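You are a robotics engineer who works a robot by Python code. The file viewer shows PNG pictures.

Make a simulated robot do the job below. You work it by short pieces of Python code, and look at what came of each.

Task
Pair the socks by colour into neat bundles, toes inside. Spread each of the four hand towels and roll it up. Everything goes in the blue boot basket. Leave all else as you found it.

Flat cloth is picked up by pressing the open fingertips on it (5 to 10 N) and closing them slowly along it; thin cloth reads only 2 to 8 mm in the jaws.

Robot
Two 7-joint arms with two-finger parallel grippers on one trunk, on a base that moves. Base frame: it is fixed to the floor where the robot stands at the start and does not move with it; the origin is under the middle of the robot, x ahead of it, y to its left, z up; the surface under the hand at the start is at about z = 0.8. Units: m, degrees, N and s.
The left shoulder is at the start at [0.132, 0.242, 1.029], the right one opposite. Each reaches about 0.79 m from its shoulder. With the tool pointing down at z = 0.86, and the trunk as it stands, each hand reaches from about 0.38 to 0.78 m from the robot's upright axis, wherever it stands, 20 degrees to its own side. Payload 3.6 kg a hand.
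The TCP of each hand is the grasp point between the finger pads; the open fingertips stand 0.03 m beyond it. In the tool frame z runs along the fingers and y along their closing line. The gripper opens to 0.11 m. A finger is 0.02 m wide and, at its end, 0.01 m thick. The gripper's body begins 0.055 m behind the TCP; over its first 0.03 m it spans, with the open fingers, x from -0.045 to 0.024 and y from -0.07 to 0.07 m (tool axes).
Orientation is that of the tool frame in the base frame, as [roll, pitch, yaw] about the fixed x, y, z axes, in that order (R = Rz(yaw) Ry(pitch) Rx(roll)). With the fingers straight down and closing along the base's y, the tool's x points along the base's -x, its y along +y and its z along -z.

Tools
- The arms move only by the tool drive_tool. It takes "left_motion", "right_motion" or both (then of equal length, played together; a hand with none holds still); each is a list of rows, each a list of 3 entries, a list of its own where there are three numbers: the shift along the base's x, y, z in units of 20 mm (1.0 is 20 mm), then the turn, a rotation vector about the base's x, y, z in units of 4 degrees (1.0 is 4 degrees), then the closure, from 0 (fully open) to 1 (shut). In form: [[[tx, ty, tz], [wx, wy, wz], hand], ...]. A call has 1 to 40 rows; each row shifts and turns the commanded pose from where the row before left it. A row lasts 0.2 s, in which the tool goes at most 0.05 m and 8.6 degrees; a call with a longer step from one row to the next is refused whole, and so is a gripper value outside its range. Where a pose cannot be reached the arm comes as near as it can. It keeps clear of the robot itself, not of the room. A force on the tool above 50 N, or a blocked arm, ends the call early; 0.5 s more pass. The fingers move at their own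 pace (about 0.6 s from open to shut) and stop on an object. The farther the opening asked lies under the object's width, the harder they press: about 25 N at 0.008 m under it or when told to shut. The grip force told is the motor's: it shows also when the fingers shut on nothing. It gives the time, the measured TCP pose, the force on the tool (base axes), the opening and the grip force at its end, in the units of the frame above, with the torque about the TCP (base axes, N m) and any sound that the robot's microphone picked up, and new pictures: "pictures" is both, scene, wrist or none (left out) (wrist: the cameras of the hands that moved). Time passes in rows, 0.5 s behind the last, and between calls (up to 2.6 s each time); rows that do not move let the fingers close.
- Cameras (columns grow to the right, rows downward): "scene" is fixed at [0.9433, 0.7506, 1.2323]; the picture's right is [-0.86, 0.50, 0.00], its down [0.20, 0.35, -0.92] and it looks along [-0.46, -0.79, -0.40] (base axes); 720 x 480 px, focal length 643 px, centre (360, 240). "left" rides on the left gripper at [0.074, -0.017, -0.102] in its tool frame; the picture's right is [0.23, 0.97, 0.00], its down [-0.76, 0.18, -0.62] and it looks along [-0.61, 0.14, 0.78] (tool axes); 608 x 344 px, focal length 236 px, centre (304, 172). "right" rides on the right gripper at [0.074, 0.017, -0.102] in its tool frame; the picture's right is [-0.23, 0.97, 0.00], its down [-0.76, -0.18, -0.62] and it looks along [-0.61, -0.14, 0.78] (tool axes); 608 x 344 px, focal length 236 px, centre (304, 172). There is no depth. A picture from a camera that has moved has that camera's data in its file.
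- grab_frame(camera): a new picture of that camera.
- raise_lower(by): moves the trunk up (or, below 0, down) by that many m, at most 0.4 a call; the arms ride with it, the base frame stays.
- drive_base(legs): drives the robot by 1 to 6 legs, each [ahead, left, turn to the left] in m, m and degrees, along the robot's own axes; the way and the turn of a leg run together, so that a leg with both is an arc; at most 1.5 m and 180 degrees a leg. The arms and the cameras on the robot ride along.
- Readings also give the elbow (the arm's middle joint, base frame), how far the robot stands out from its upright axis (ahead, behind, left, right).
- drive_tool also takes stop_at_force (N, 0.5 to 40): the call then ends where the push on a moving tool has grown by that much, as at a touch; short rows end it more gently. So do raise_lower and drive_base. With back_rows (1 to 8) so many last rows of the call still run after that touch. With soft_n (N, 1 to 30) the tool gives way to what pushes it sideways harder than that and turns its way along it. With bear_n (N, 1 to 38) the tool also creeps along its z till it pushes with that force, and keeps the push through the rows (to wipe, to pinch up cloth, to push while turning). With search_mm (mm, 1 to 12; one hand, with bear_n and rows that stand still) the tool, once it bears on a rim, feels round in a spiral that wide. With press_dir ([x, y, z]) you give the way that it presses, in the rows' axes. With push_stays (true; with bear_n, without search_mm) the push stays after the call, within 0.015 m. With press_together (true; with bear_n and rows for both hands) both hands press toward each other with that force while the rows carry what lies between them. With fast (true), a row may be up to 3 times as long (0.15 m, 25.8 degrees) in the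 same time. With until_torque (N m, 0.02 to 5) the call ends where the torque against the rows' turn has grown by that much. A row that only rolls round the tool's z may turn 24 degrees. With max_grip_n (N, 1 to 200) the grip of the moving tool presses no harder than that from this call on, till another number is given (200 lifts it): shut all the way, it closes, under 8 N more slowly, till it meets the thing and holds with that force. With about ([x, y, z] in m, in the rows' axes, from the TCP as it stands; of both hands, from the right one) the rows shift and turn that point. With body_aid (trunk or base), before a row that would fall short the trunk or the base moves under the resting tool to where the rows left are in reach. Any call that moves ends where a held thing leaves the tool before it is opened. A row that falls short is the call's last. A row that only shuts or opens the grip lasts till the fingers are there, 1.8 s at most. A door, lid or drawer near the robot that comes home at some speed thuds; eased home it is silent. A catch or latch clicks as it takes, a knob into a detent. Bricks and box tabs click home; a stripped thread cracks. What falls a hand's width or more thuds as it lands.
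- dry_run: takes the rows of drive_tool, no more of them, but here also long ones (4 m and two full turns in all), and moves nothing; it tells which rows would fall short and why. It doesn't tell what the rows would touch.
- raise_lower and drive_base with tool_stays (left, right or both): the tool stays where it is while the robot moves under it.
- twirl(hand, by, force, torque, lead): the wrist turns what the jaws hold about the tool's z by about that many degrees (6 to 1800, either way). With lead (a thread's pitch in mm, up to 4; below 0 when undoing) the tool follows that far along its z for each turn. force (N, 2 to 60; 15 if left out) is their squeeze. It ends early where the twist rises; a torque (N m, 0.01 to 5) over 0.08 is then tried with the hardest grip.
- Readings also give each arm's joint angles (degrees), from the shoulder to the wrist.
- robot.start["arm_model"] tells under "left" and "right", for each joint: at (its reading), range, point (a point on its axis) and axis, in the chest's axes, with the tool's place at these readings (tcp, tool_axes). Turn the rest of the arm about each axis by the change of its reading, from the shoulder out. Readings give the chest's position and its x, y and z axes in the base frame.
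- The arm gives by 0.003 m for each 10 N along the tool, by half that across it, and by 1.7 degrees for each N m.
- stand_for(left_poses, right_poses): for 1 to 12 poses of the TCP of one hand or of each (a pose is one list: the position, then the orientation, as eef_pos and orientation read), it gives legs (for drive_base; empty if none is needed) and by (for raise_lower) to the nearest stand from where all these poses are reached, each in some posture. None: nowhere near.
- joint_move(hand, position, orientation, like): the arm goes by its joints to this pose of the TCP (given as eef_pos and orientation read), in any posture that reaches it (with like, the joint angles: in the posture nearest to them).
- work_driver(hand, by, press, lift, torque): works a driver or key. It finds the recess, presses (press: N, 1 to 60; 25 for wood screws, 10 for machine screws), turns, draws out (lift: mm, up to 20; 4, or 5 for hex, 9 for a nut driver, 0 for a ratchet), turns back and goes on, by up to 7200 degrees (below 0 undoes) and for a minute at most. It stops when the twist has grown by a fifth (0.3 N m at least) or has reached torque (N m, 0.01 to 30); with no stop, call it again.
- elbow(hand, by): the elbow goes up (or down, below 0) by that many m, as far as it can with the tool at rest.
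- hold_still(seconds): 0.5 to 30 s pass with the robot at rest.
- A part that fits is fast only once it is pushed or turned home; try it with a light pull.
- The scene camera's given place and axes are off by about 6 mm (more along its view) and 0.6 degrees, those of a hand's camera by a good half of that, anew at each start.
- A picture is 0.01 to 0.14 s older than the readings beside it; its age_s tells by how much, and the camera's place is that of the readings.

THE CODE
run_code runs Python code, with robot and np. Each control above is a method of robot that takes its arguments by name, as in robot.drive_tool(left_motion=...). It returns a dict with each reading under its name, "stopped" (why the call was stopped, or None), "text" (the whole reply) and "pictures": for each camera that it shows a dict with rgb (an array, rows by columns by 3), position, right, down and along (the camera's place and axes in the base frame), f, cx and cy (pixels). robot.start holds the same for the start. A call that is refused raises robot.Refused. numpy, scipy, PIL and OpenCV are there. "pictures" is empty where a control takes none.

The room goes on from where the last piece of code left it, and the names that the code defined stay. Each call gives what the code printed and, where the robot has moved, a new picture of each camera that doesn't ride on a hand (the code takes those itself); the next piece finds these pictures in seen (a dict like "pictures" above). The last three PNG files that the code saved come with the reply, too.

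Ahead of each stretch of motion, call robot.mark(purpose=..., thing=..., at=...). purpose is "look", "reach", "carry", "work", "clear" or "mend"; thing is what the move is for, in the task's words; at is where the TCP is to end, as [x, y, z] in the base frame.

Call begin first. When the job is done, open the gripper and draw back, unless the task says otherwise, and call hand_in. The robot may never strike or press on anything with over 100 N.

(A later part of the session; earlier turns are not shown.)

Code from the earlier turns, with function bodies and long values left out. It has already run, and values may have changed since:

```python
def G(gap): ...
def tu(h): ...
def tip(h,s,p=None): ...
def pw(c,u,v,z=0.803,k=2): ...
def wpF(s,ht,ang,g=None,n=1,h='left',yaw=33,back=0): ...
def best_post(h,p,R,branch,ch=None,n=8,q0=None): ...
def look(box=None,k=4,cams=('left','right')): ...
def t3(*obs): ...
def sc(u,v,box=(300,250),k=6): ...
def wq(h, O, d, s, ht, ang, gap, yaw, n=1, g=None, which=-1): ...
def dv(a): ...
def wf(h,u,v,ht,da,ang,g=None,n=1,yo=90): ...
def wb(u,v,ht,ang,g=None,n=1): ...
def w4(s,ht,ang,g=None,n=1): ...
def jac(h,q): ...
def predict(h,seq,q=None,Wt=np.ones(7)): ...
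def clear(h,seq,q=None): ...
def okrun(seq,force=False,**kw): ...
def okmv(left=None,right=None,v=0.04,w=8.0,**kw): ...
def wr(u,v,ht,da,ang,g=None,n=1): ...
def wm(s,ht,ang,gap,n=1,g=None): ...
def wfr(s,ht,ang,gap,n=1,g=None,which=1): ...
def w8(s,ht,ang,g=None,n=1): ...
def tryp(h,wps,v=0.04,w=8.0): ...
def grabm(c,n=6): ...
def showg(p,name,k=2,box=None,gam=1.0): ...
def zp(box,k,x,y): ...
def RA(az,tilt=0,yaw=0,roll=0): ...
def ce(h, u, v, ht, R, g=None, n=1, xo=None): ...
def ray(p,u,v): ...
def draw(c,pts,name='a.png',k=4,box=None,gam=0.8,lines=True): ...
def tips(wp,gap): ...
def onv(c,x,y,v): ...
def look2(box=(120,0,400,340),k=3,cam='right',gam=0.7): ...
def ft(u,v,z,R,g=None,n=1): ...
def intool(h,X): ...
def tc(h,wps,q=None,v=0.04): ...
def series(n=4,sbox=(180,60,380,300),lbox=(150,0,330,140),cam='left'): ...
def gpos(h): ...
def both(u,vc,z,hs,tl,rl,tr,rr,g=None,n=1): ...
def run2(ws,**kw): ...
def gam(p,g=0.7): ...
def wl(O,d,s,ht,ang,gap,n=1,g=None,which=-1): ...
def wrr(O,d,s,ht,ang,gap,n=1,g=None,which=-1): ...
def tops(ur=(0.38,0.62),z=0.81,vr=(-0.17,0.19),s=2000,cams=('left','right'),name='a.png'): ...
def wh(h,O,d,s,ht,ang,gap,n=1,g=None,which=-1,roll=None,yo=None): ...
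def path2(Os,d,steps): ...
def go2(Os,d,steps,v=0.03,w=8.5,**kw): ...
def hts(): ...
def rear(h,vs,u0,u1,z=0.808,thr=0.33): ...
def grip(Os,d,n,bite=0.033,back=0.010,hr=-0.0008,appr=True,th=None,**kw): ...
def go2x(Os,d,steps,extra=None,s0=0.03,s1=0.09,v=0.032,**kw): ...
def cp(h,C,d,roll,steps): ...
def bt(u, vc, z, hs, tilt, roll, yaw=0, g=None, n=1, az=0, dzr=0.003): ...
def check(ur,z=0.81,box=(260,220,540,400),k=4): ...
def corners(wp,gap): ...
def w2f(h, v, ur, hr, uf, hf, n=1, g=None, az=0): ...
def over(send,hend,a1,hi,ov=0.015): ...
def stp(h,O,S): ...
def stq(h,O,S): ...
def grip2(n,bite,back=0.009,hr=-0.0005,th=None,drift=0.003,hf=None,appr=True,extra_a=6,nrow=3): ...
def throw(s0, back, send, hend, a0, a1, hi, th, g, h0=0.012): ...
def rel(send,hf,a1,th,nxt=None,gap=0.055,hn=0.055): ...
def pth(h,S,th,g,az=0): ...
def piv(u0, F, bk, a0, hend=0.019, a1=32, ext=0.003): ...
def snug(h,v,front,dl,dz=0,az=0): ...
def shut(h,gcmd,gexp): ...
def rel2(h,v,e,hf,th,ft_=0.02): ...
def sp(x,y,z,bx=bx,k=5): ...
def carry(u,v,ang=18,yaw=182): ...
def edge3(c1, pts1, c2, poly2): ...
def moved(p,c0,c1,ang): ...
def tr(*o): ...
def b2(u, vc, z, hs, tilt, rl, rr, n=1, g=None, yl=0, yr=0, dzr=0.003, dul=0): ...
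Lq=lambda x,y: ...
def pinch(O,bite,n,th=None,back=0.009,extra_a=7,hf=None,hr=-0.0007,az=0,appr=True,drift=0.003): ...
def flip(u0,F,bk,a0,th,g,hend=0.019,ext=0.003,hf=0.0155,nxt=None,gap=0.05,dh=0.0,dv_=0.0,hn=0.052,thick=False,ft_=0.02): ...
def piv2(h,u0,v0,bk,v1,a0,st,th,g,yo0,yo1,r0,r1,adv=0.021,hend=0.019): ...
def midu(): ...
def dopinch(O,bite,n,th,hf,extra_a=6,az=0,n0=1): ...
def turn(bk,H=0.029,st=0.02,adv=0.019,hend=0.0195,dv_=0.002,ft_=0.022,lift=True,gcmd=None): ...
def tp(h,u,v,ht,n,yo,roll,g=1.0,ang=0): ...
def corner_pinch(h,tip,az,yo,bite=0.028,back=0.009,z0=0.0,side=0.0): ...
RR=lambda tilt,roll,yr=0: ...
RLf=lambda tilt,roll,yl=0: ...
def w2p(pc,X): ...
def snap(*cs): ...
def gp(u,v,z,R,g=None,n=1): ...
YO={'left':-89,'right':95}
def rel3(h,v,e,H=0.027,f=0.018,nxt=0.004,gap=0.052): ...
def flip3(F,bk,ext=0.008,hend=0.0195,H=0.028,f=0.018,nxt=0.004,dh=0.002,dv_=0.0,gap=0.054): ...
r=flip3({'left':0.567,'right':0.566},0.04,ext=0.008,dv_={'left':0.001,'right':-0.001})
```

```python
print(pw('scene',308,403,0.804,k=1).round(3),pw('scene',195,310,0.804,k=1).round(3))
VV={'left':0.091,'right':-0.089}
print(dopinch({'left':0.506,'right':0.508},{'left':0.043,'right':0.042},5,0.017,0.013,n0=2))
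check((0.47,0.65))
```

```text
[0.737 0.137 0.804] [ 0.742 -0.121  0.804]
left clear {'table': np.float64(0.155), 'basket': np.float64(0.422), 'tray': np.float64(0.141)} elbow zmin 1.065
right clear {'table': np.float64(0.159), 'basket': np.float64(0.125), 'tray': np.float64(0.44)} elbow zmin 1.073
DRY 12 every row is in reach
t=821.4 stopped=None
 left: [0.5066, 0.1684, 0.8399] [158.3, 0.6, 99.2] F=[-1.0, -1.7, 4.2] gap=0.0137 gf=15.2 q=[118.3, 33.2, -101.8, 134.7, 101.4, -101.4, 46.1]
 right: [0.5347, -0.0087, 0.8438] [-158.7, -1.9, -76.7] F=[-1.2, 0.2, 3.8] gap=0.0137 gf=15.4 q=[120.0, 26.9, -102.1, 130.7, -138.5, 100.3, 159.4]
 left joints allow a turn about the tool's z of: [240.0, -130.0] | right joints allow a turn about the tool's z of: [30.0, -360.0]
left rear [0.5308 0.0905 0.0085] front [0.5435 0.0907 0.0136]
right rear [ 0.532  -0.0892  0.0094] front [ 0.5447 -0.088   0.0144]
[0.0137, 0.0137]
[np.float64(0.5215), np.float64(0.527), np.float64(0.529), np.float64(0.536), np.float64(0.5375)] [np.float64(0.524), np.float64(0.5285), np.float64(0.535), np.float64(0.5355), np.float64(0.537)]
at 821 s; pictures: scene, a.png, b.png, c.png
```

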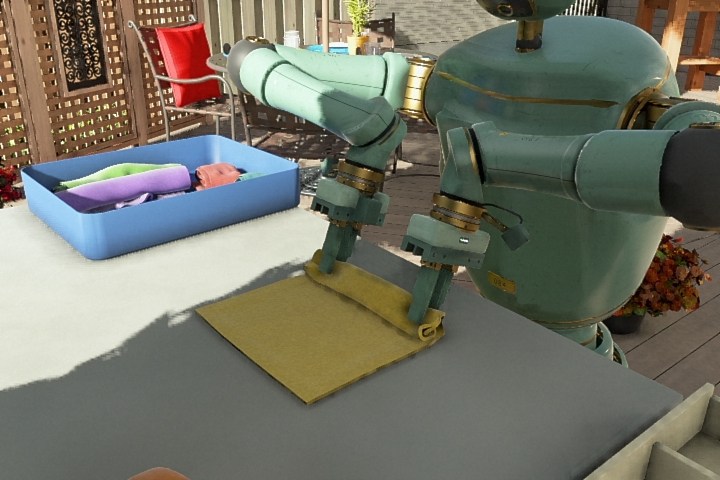

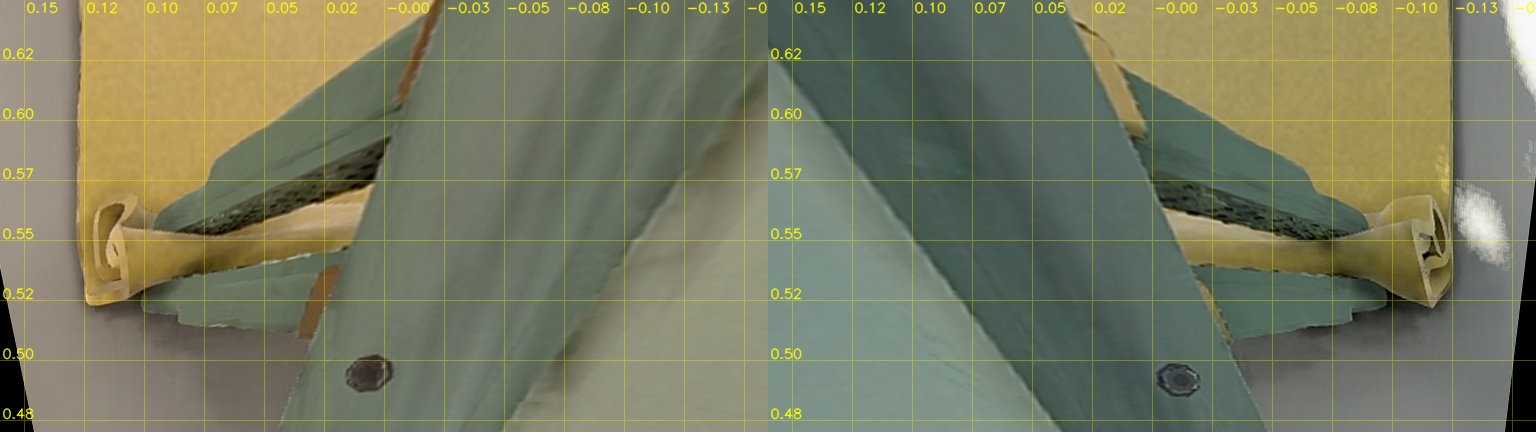

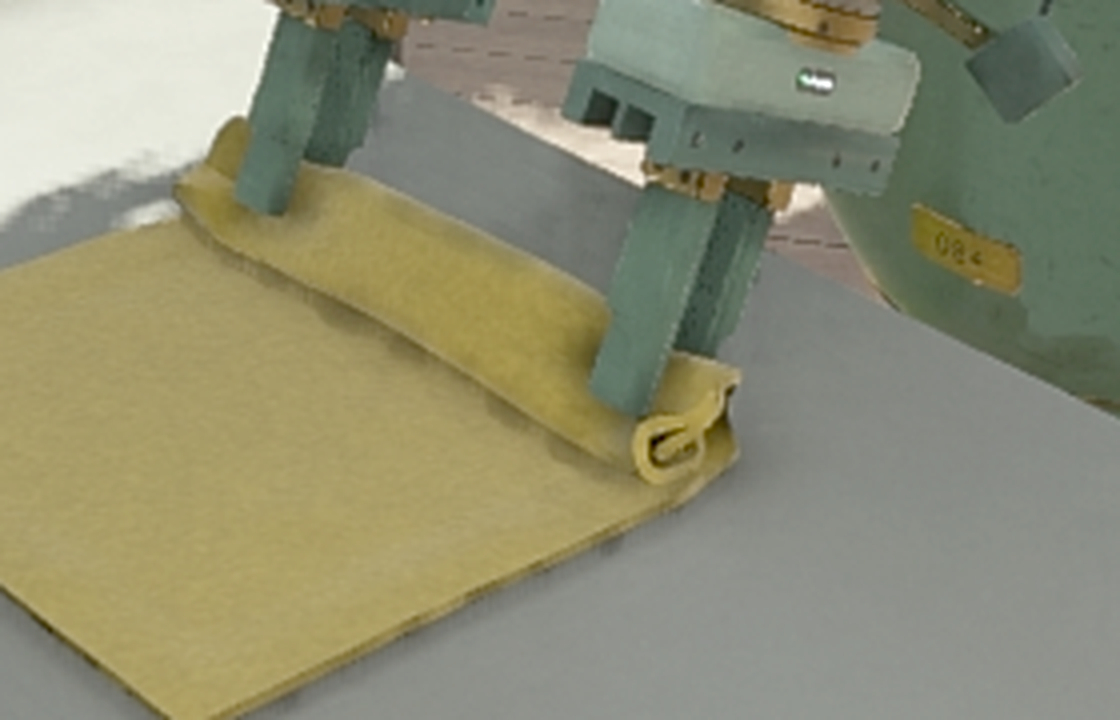

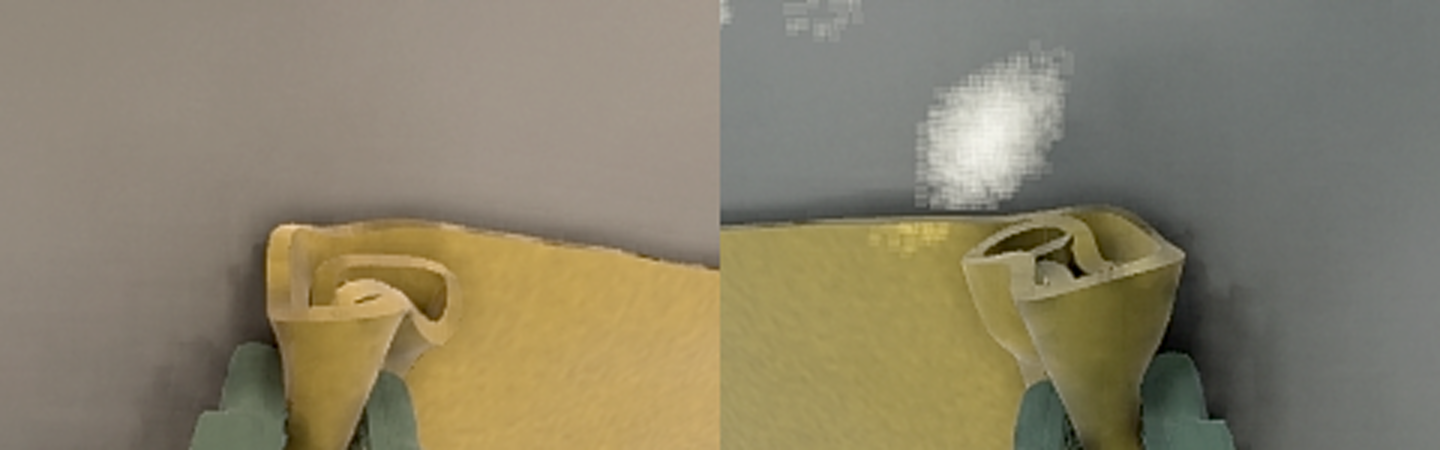

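```python
turn(0.036,H=0.033,st=0.027,adv={'left':0.027,'right':0.028},hend=0.023,dv_=0.001,ft_=0.020)
check((0.47,0.72))
```

```text
left clear {'table': np.float64(0.151), 'basket': np.float64(0.421), 'tray': np.float64(0.143)} elbow zmin 1.057
right clear {'table': np.float64(0.154), 'basket': np.float64(0.118), 'tray': np.float64(0.437)} elbow zmin 1.051
DRY 23 every row is in reach
t=826.6 stopped=None
 left: [0.5267, 0.1754, 0.8897] [168.3, 0.1, 99.7] F=[-0.3, -0.4, -0.7] gap=0.0523 gf=0.1 q=[122.7, 34.4, -95.2, 123.8, 122.1, -103.8, 33.3]
 right: [0.5557, -0.0013, 0.8929] [-167.8, -1.0, -76.6] F=[-0.1, -0.6, 0.1] gap=0.0517 gf=0.1 q=[124.7, 27.3, -96.6, 119.7, -120.7, 101.2, 145.6]
 left joints allow a turn about the tool's z of: [240.0, -180.0] | right joints allow a turn about the tool's z of: [50.0, -320.0]
[np.float64(0.4895), np.float64(0.4895), np.float64(0.49), np.float64(0.49), np.float64(0.49)] [np.float64(0.49), np.float64(0.4905), np.float64(0.4905), np.float64(0.4905), np.float64(0.49)]
at 827 s; pictures: scene, a.png, b.png, c.png
```

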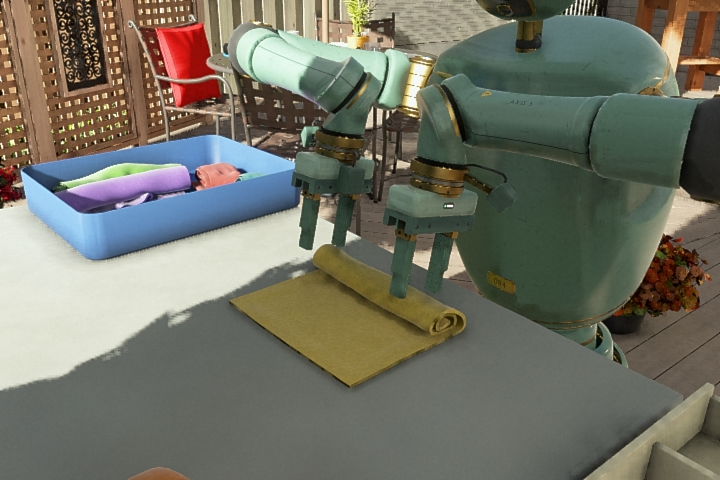

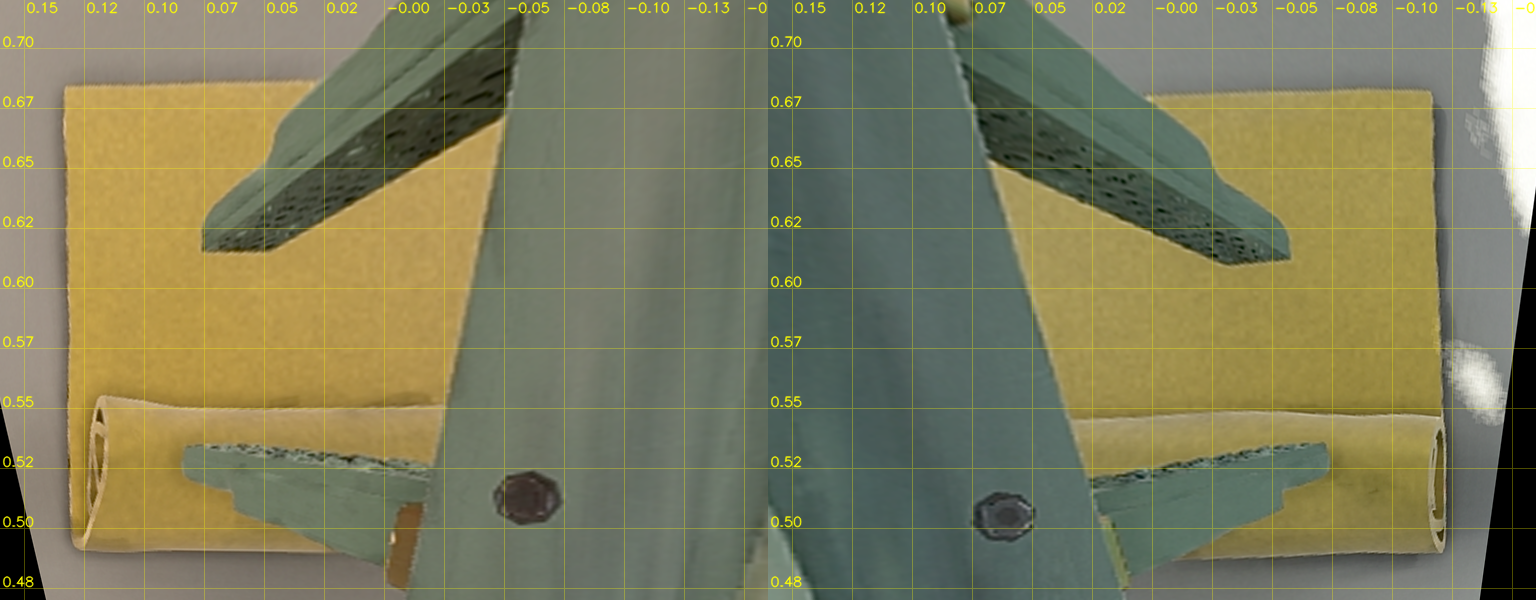

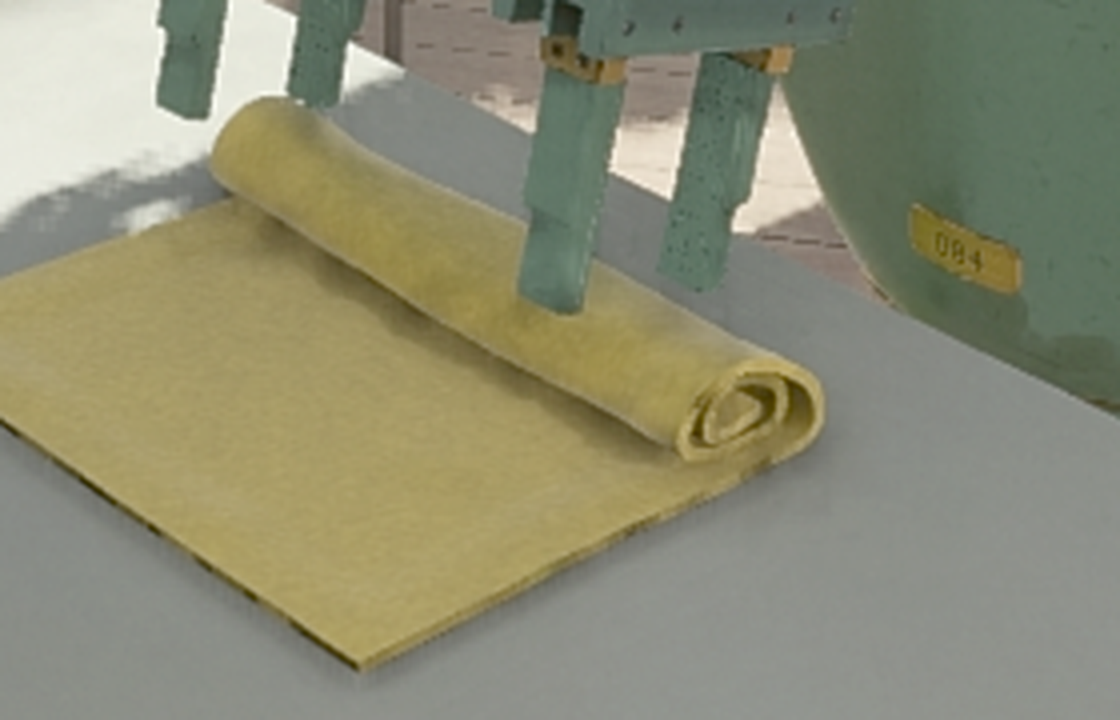

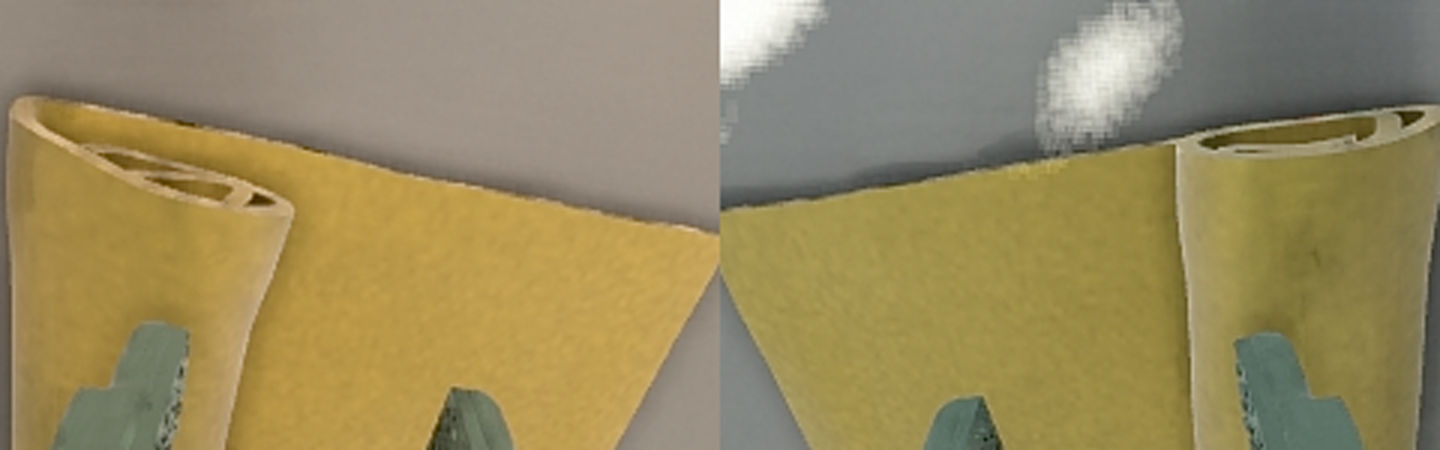

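```python
VV={'left':0.091,'right':-0.088}
print(dopinch({'left':0.490,'right':0.4905},{'left':0.046,'right':0.045},6,0.019,0.0148,n0=2))
check((0.47,0.72))
```

```text
left clear {'table': np.float64(0.154), 'basket': np.float64(0.422), 'tray': np.float64(0.143)} elbow zmin 1.066
right clear {'table': np.float64(0.158), 'basket': np.float64(0.129), 'tray': np.float64(0.439)} elbow zmin 1.08
DRY 12 every row is in reach
t=829.5 stopped=stopped in row 10 (left hand): the held thing left the tool; the commanded pose is now the measured one
 left: [0.4907, 0.1656, 0.8397] [157.3, 0.2, 99.6] F=[-0.7, -0.8, 2.0] gap=0.0214 gf=1.6 q=[119.0, 32.0, -102.6, 138.0, 101.3, -103.5, 51.7]
 right: [0.5168, -0.0112, 0.8442] [-157.4, -2.0, -76.4] F=[-0.9, -0.5, 2.8] gap=0.0223 gf=1.9 q=[121.3, 25.9, -103.1, 134.9, -140.2, 101.2, 163.9]
 left joints allow a turn about the tool's z of: [230.0, -120.0] | right joints allow a turn about the tool's z of: [30.0, -360.0] | stopped in row 10 (left hand): the held thing left the tool; the commanded pose is now the measured one
left clear {'table': np.float64(0.155), 'basket': np.float64(0.421), 'tray': np.float64(0.146)} elbow zmin 1.071
right clear {'table': np.float64(0.16), 'basket': np.float64(0.133), 'tray': np.float64(0.44)} elbow zmin 1.085
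DRY 3 every row is in reach
t=830.7 stopped=None
 left: [0.4917, 0.1659, 0.8407] [157.1, 0.4, 99.6] F=[-0.6, -1.3, 2.6] gap=0.0137 gf=15.9 q=[119.0, 32.2, -102.4, 138.0, 101.1, -103.3, 51.5]
 right: [0.5181, -0.0107, 0.8461] [-157.2, -1.8, -76.4] F=[-0.6, 0.4, 4.7] gap=0.0128 gf=14.0 q=[121.4, 26.1, -102.9, 134.7, -140.1, 101.1, 163.6]
 left joints allow a turn about the tool's z of: [230.0, -120.0] | right joints allow a turn about the tool's z of: [30.0, -360.0]
left rear [0.5163 0.0904 0.0094] front [0.529  0.0906 0.0147]
right rear [ 0.5165 -0.0885  0.012 ] front [ 0.5282 -0.0873  0.0169]
[0.0137, 0.0128]
[np.float64(0.507), np.float64(0.5125), np.float64(0.515), np.float64(0.522), np.float64(0.5245)] [np.float64(0.511), np.float64(0.516), np.float64(0.5195), np.float64(0.5215), np.float64(0.5235)]
at 831 s; pictures: scene, a.png, b.png, c.png
```

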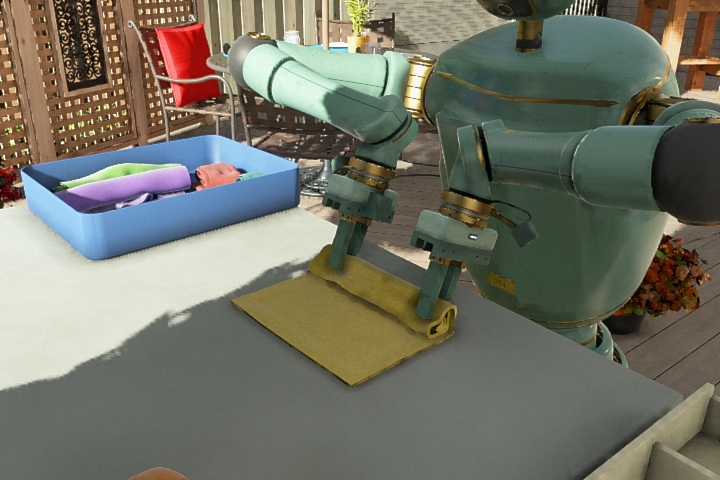

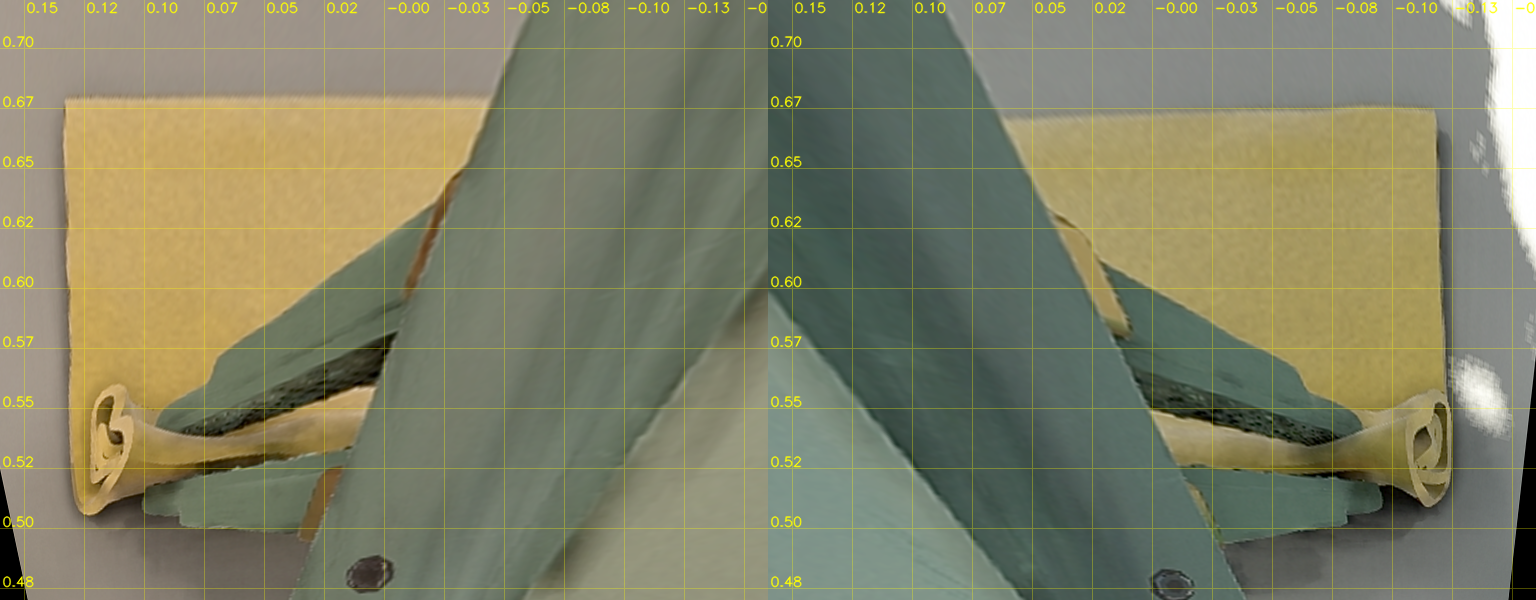

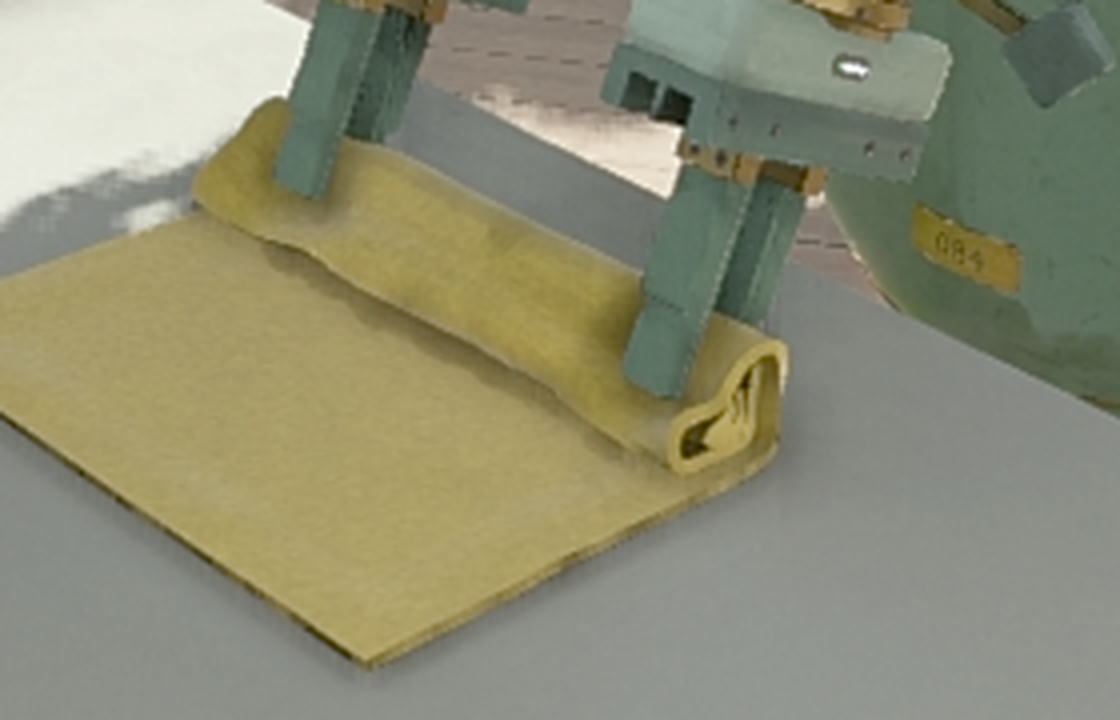

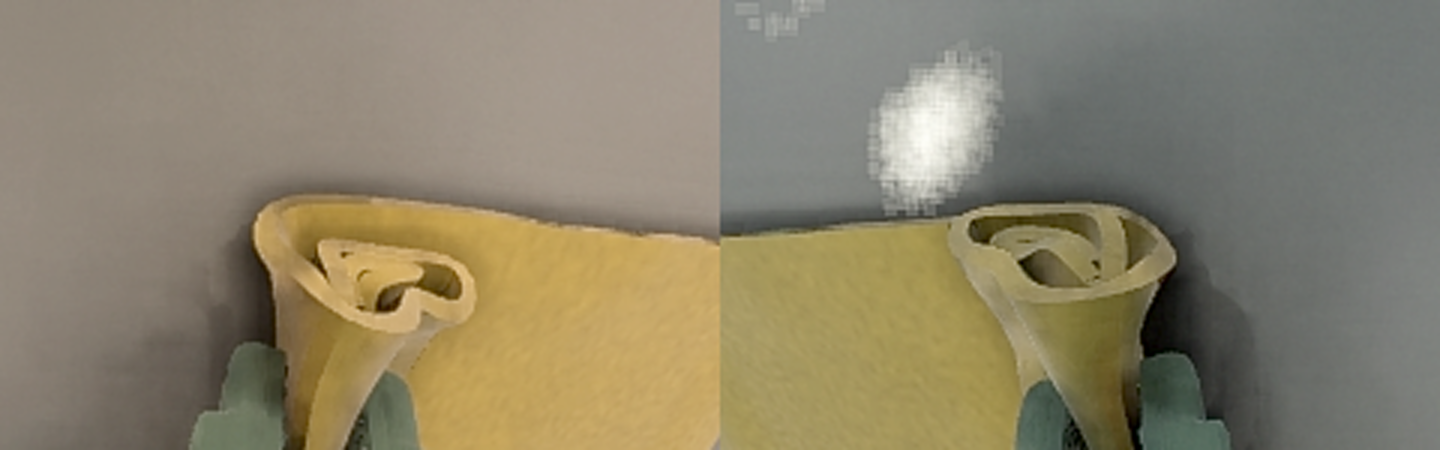

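```python
turn(0.016,H=0.034,st=0.029,adv={'left':0.029,'right':0.030},hend=0.024,dv_=0.003,ft_=0.021)
check((0.47,0.72))
```

```text
left clear {'table': np.float64(0.145), 'basket': np.float64(0.419), 'tray': np.float64(0.101)} elbow zmin 1.018
right clear {'table': np.float64(0.155), 'basket': np.float64(0.122), 'tray': np.float64(0.435)} elbow zmin 1.055
DRY 23 every row is in reach
t=836.1 stopped=None
 left: [0.5341, 0.1784, 0.8914] [168.1, 0.2, 99.5] F=[-0.1, -0.2, -0.5] gap=0.0521 gf=0.0 q=[115.2, 34.8, -87.0, 122.4, 123.4, -113.0, 35.7]
 right: [0.5606, 0.0017, 0.894] [-168.4, -0.9, -76.7] F=[-0.3, -0.3, 0.4] gap=0.0525 gf=0.1 q=[124.1, 26.7, -96.1, 117.8, -120.5, 101.8, 144.0]
 left joints allow a turn about the tool's z of: [240.0, -180.0] | right joints allow a turn about the tool's z of: [60.0, -320.0]
[np.float64(0.5085), np.float64(0.509), np.float64(0.509), np.float64(0.509), np.float64(0.509)] [np.float64(0.508), np.float64(0.508), np.float64(0.5085), np.float64(0.5085), np.float64(0.508)]
at 836 s; pictures: scene, a.png, b.png, c.png
```

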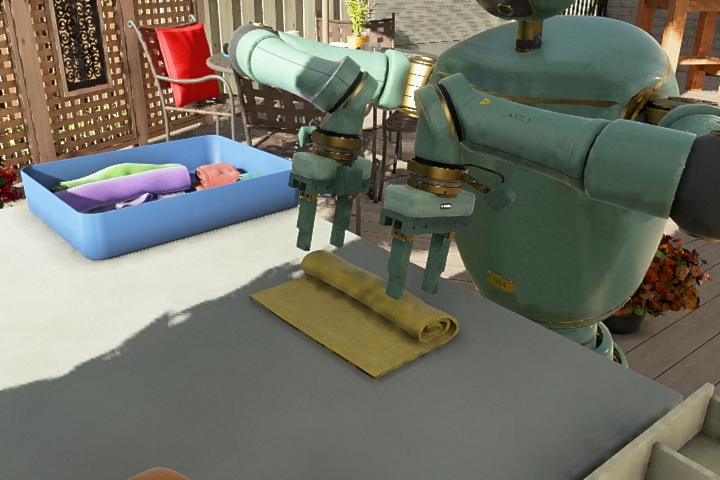

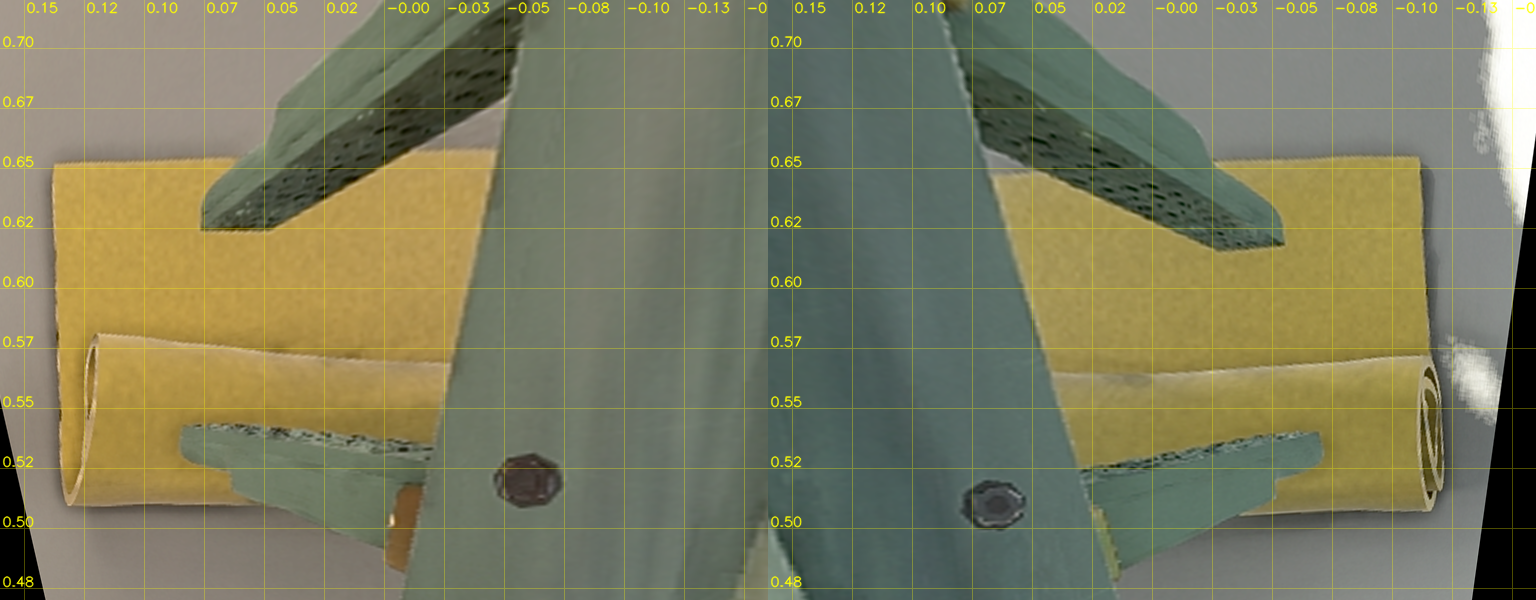

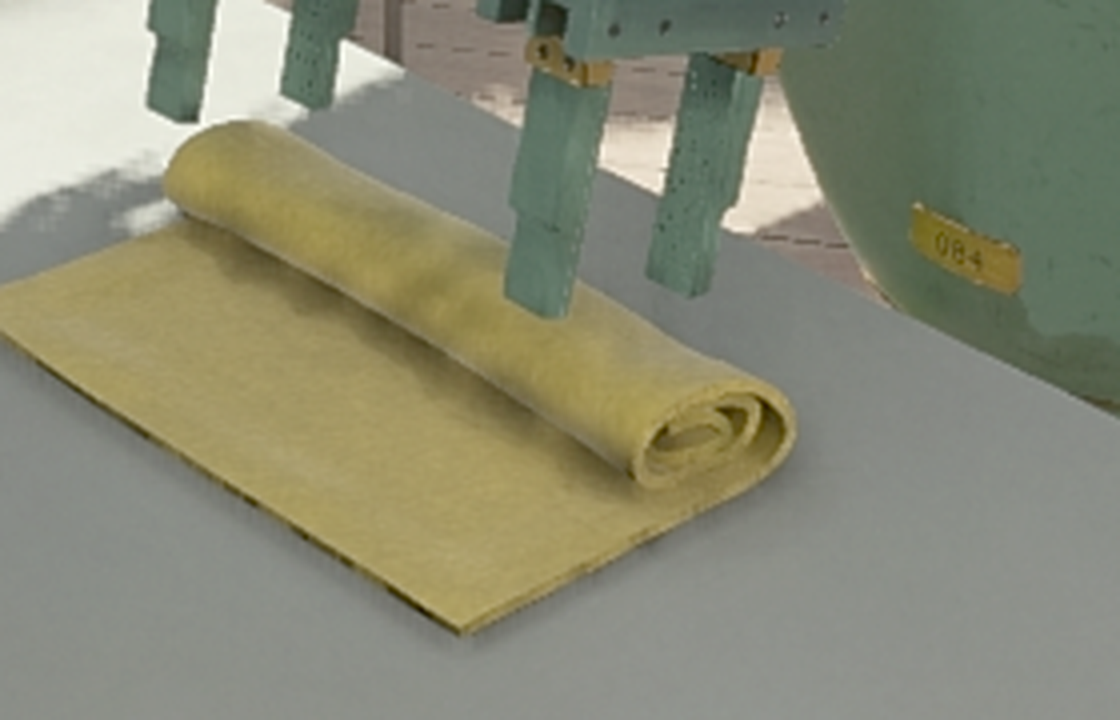

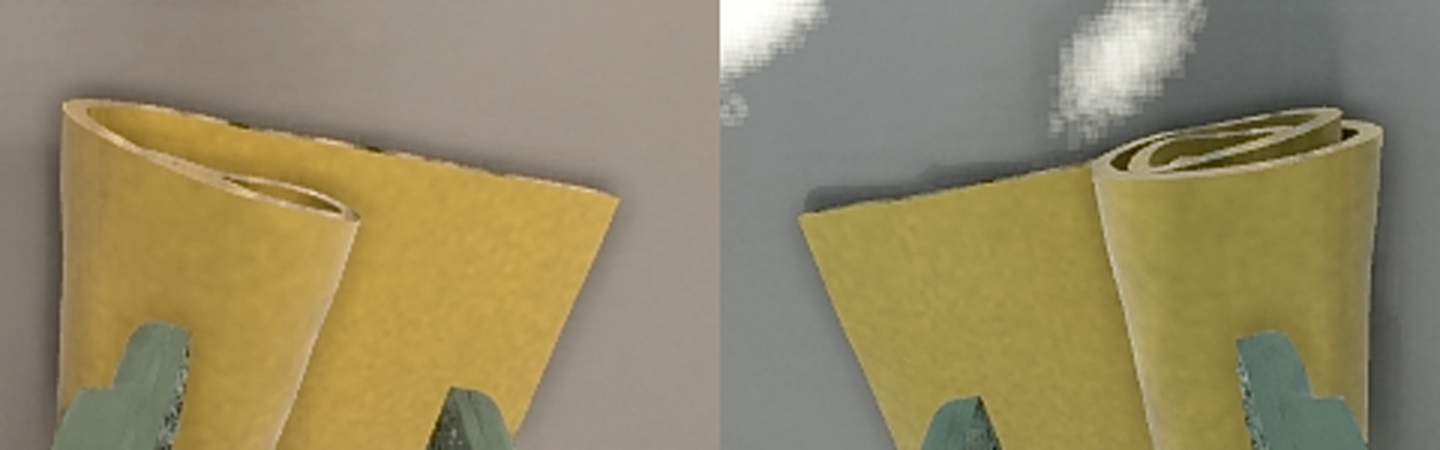

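```python
VV={'left':0.093,'right':-0.083}
print(dopinch({'left':0.509,'right':0.5085},{'left':0.052,'right':0.049},7,0.019,0.016,n0=2))
check((0.47,0.72))
```

```text
left clear {'table': np.float64(0.156), 'basket': np.float64(0.424), 'tray': np.float64(0.105)} elbow zmin 1.025
right clear {'table': np.float64(0.159), 'basket': np.float64(0.128), 'tray': np.float64(0.434)} elbow zmin 1.077
DRY 12 every row is in reach
t=839.9 stopped=None
 left: [0.5171, 0.1719, 0.8406] [158.2, 0.3, 99.7] F=[-0.5, -2.6, 1.1] gap=0.0231 gf=23.2 q=[108.4, 34.5, -91.7, 132.7, 104.0, -112.7, 46.5]
 right: [0.5404, -0.002, 0.8452] [-157.2, -2.1, -76.4] F=[-0.6, 1.3, 2.4] gap=0.0164 gf=15.5 q=[121.5, 25.5, -103.5, 129.8, -138.7, 98.9, 160.6]
 left joints allow a turn about the tool's z of: [240.0, -130.0] | right joints allow a turn about the tool's z of: [30.0, -360.0]
left rear [0.5374 0.0925 0.0075] front [0.5589 0.0929 0.016 ]
right rear [ 0.5382 -0.0836  0.0104] front [ 0.5532 -0.082   0.0167]
[0.0231, 0.0164]
[np.float64(0.5295), np.float64(0.5335), np.float64(0.538), np.float64(0.5415), np.float64(0.543)] [np.float64(0.5355), np.float64(0.5395), np.float64(0.541), np.float64(0.5385), np.float64(0.542)]
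at 840 s; pictures: scene, a.png, b.png, c.png
```

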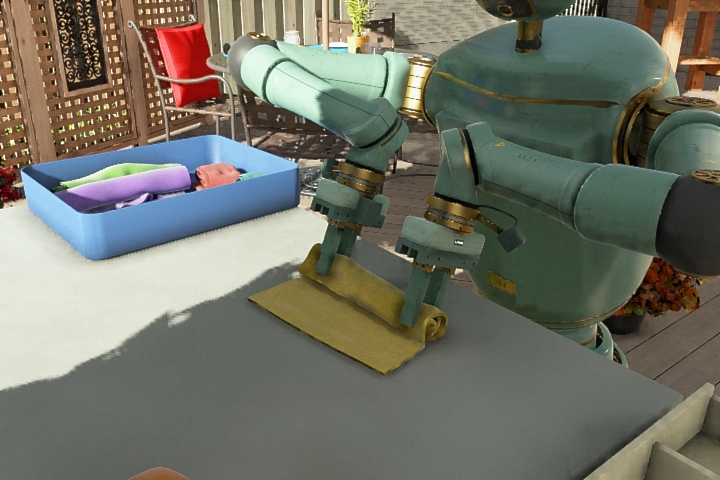

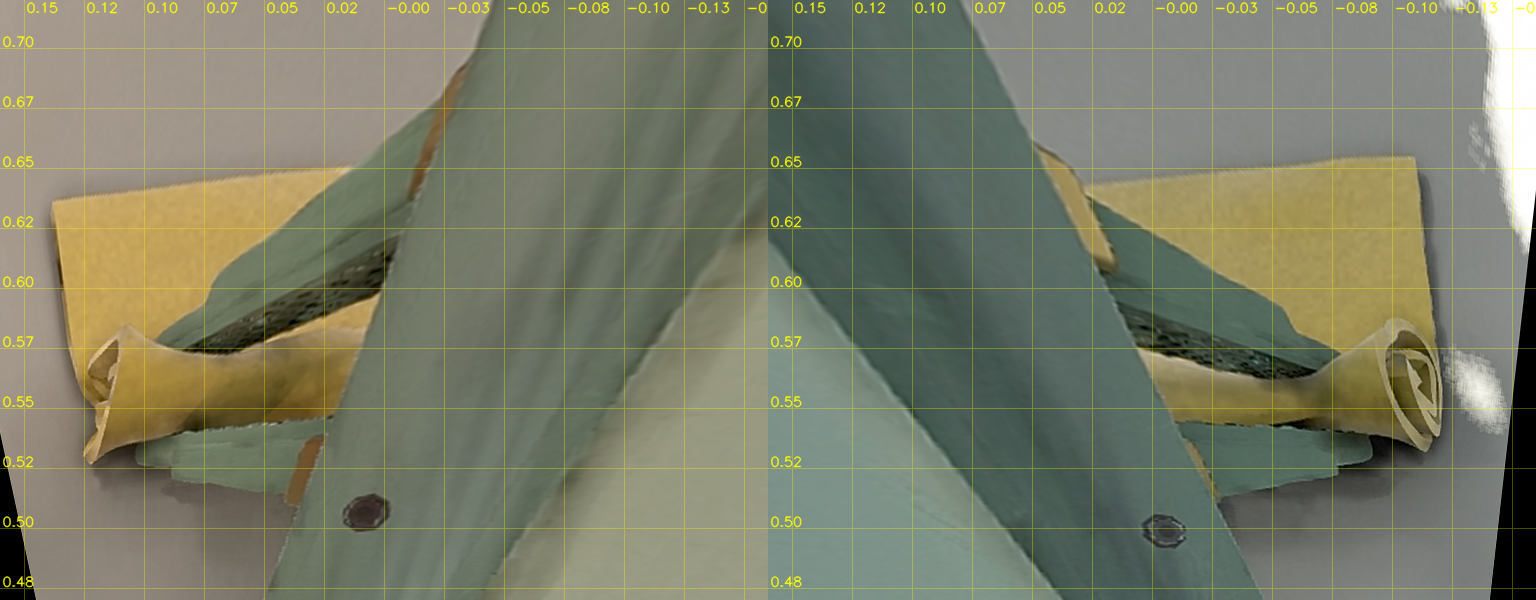

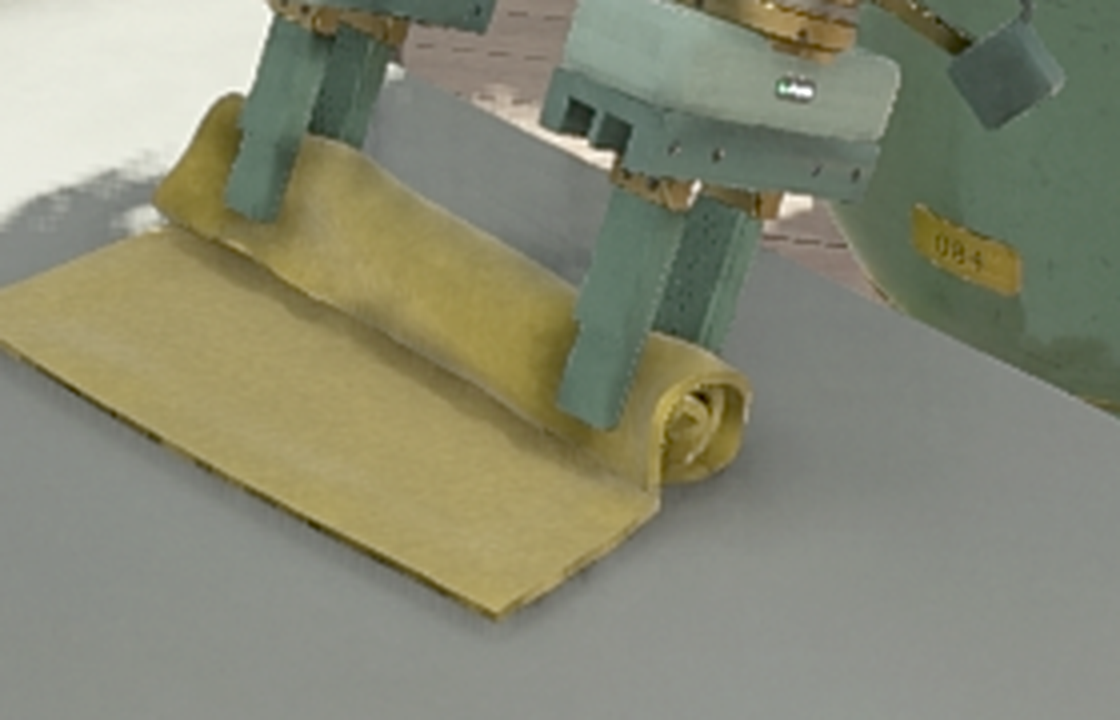

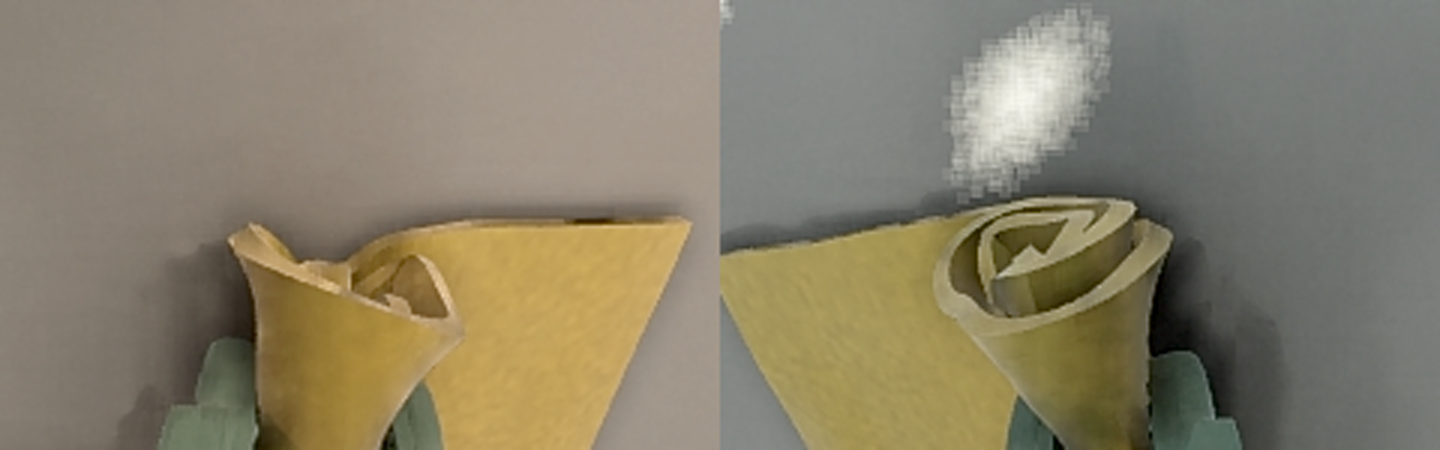

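```python
turn(0.010,H=0.036,st=0.029,adv={'left':0.026,'right':0.033},hend=0.025,dv_=0.002,ft_=0.021)
check((0.47,0.72))
```

```text
left clear {'table': np.float64(0.131), 'basket': np.float64(0.418), 'tray': np.float64(0.093)} elbow zmin 1.002
right clear {'table': np.float64(0.156), 'basket': np.float64(0.129), 'tray': np.float64(0.431)} elbow zmin 1.061
DRY 23 every row is in reach
t=845.3 stopped=None
 left: [0.5605, 0.1851, 0.8969] [165.9, 0.6, 99.4] F=[0.0, -0.2, -0.4] gap=0.0525 gf=0.0 q=[113.3, 34.8, -84.8, 118.4, 120.9, -114.1, 31.9]
 right: [0.5918, 0.0105, 0.8964] [-168.3, -1.0, -76.9] F=[-0.1, -0.2, 0.4] gap=0.051 gf=0.1 q=[124.9, 24.9, -98.0, 110.4, -118.9, 99.7, 139.4]
 left joints allow a turn about the tool's z of: [230.0, -180.0] | right joints allow a turn about the tool's z of: [60.0, -310.0]
[np.float64(0.535), np.float64(0.5355), np.float64(0.536), np.float64(0.537), np.float64(0.5375)] [np.float64(0.5465), np.float64(0.546), np.float64(0.5455), np.float64(0.5455), np.float64(0.545)]
at 845 s; pictures: scene, a.png, b.png, c.png
```

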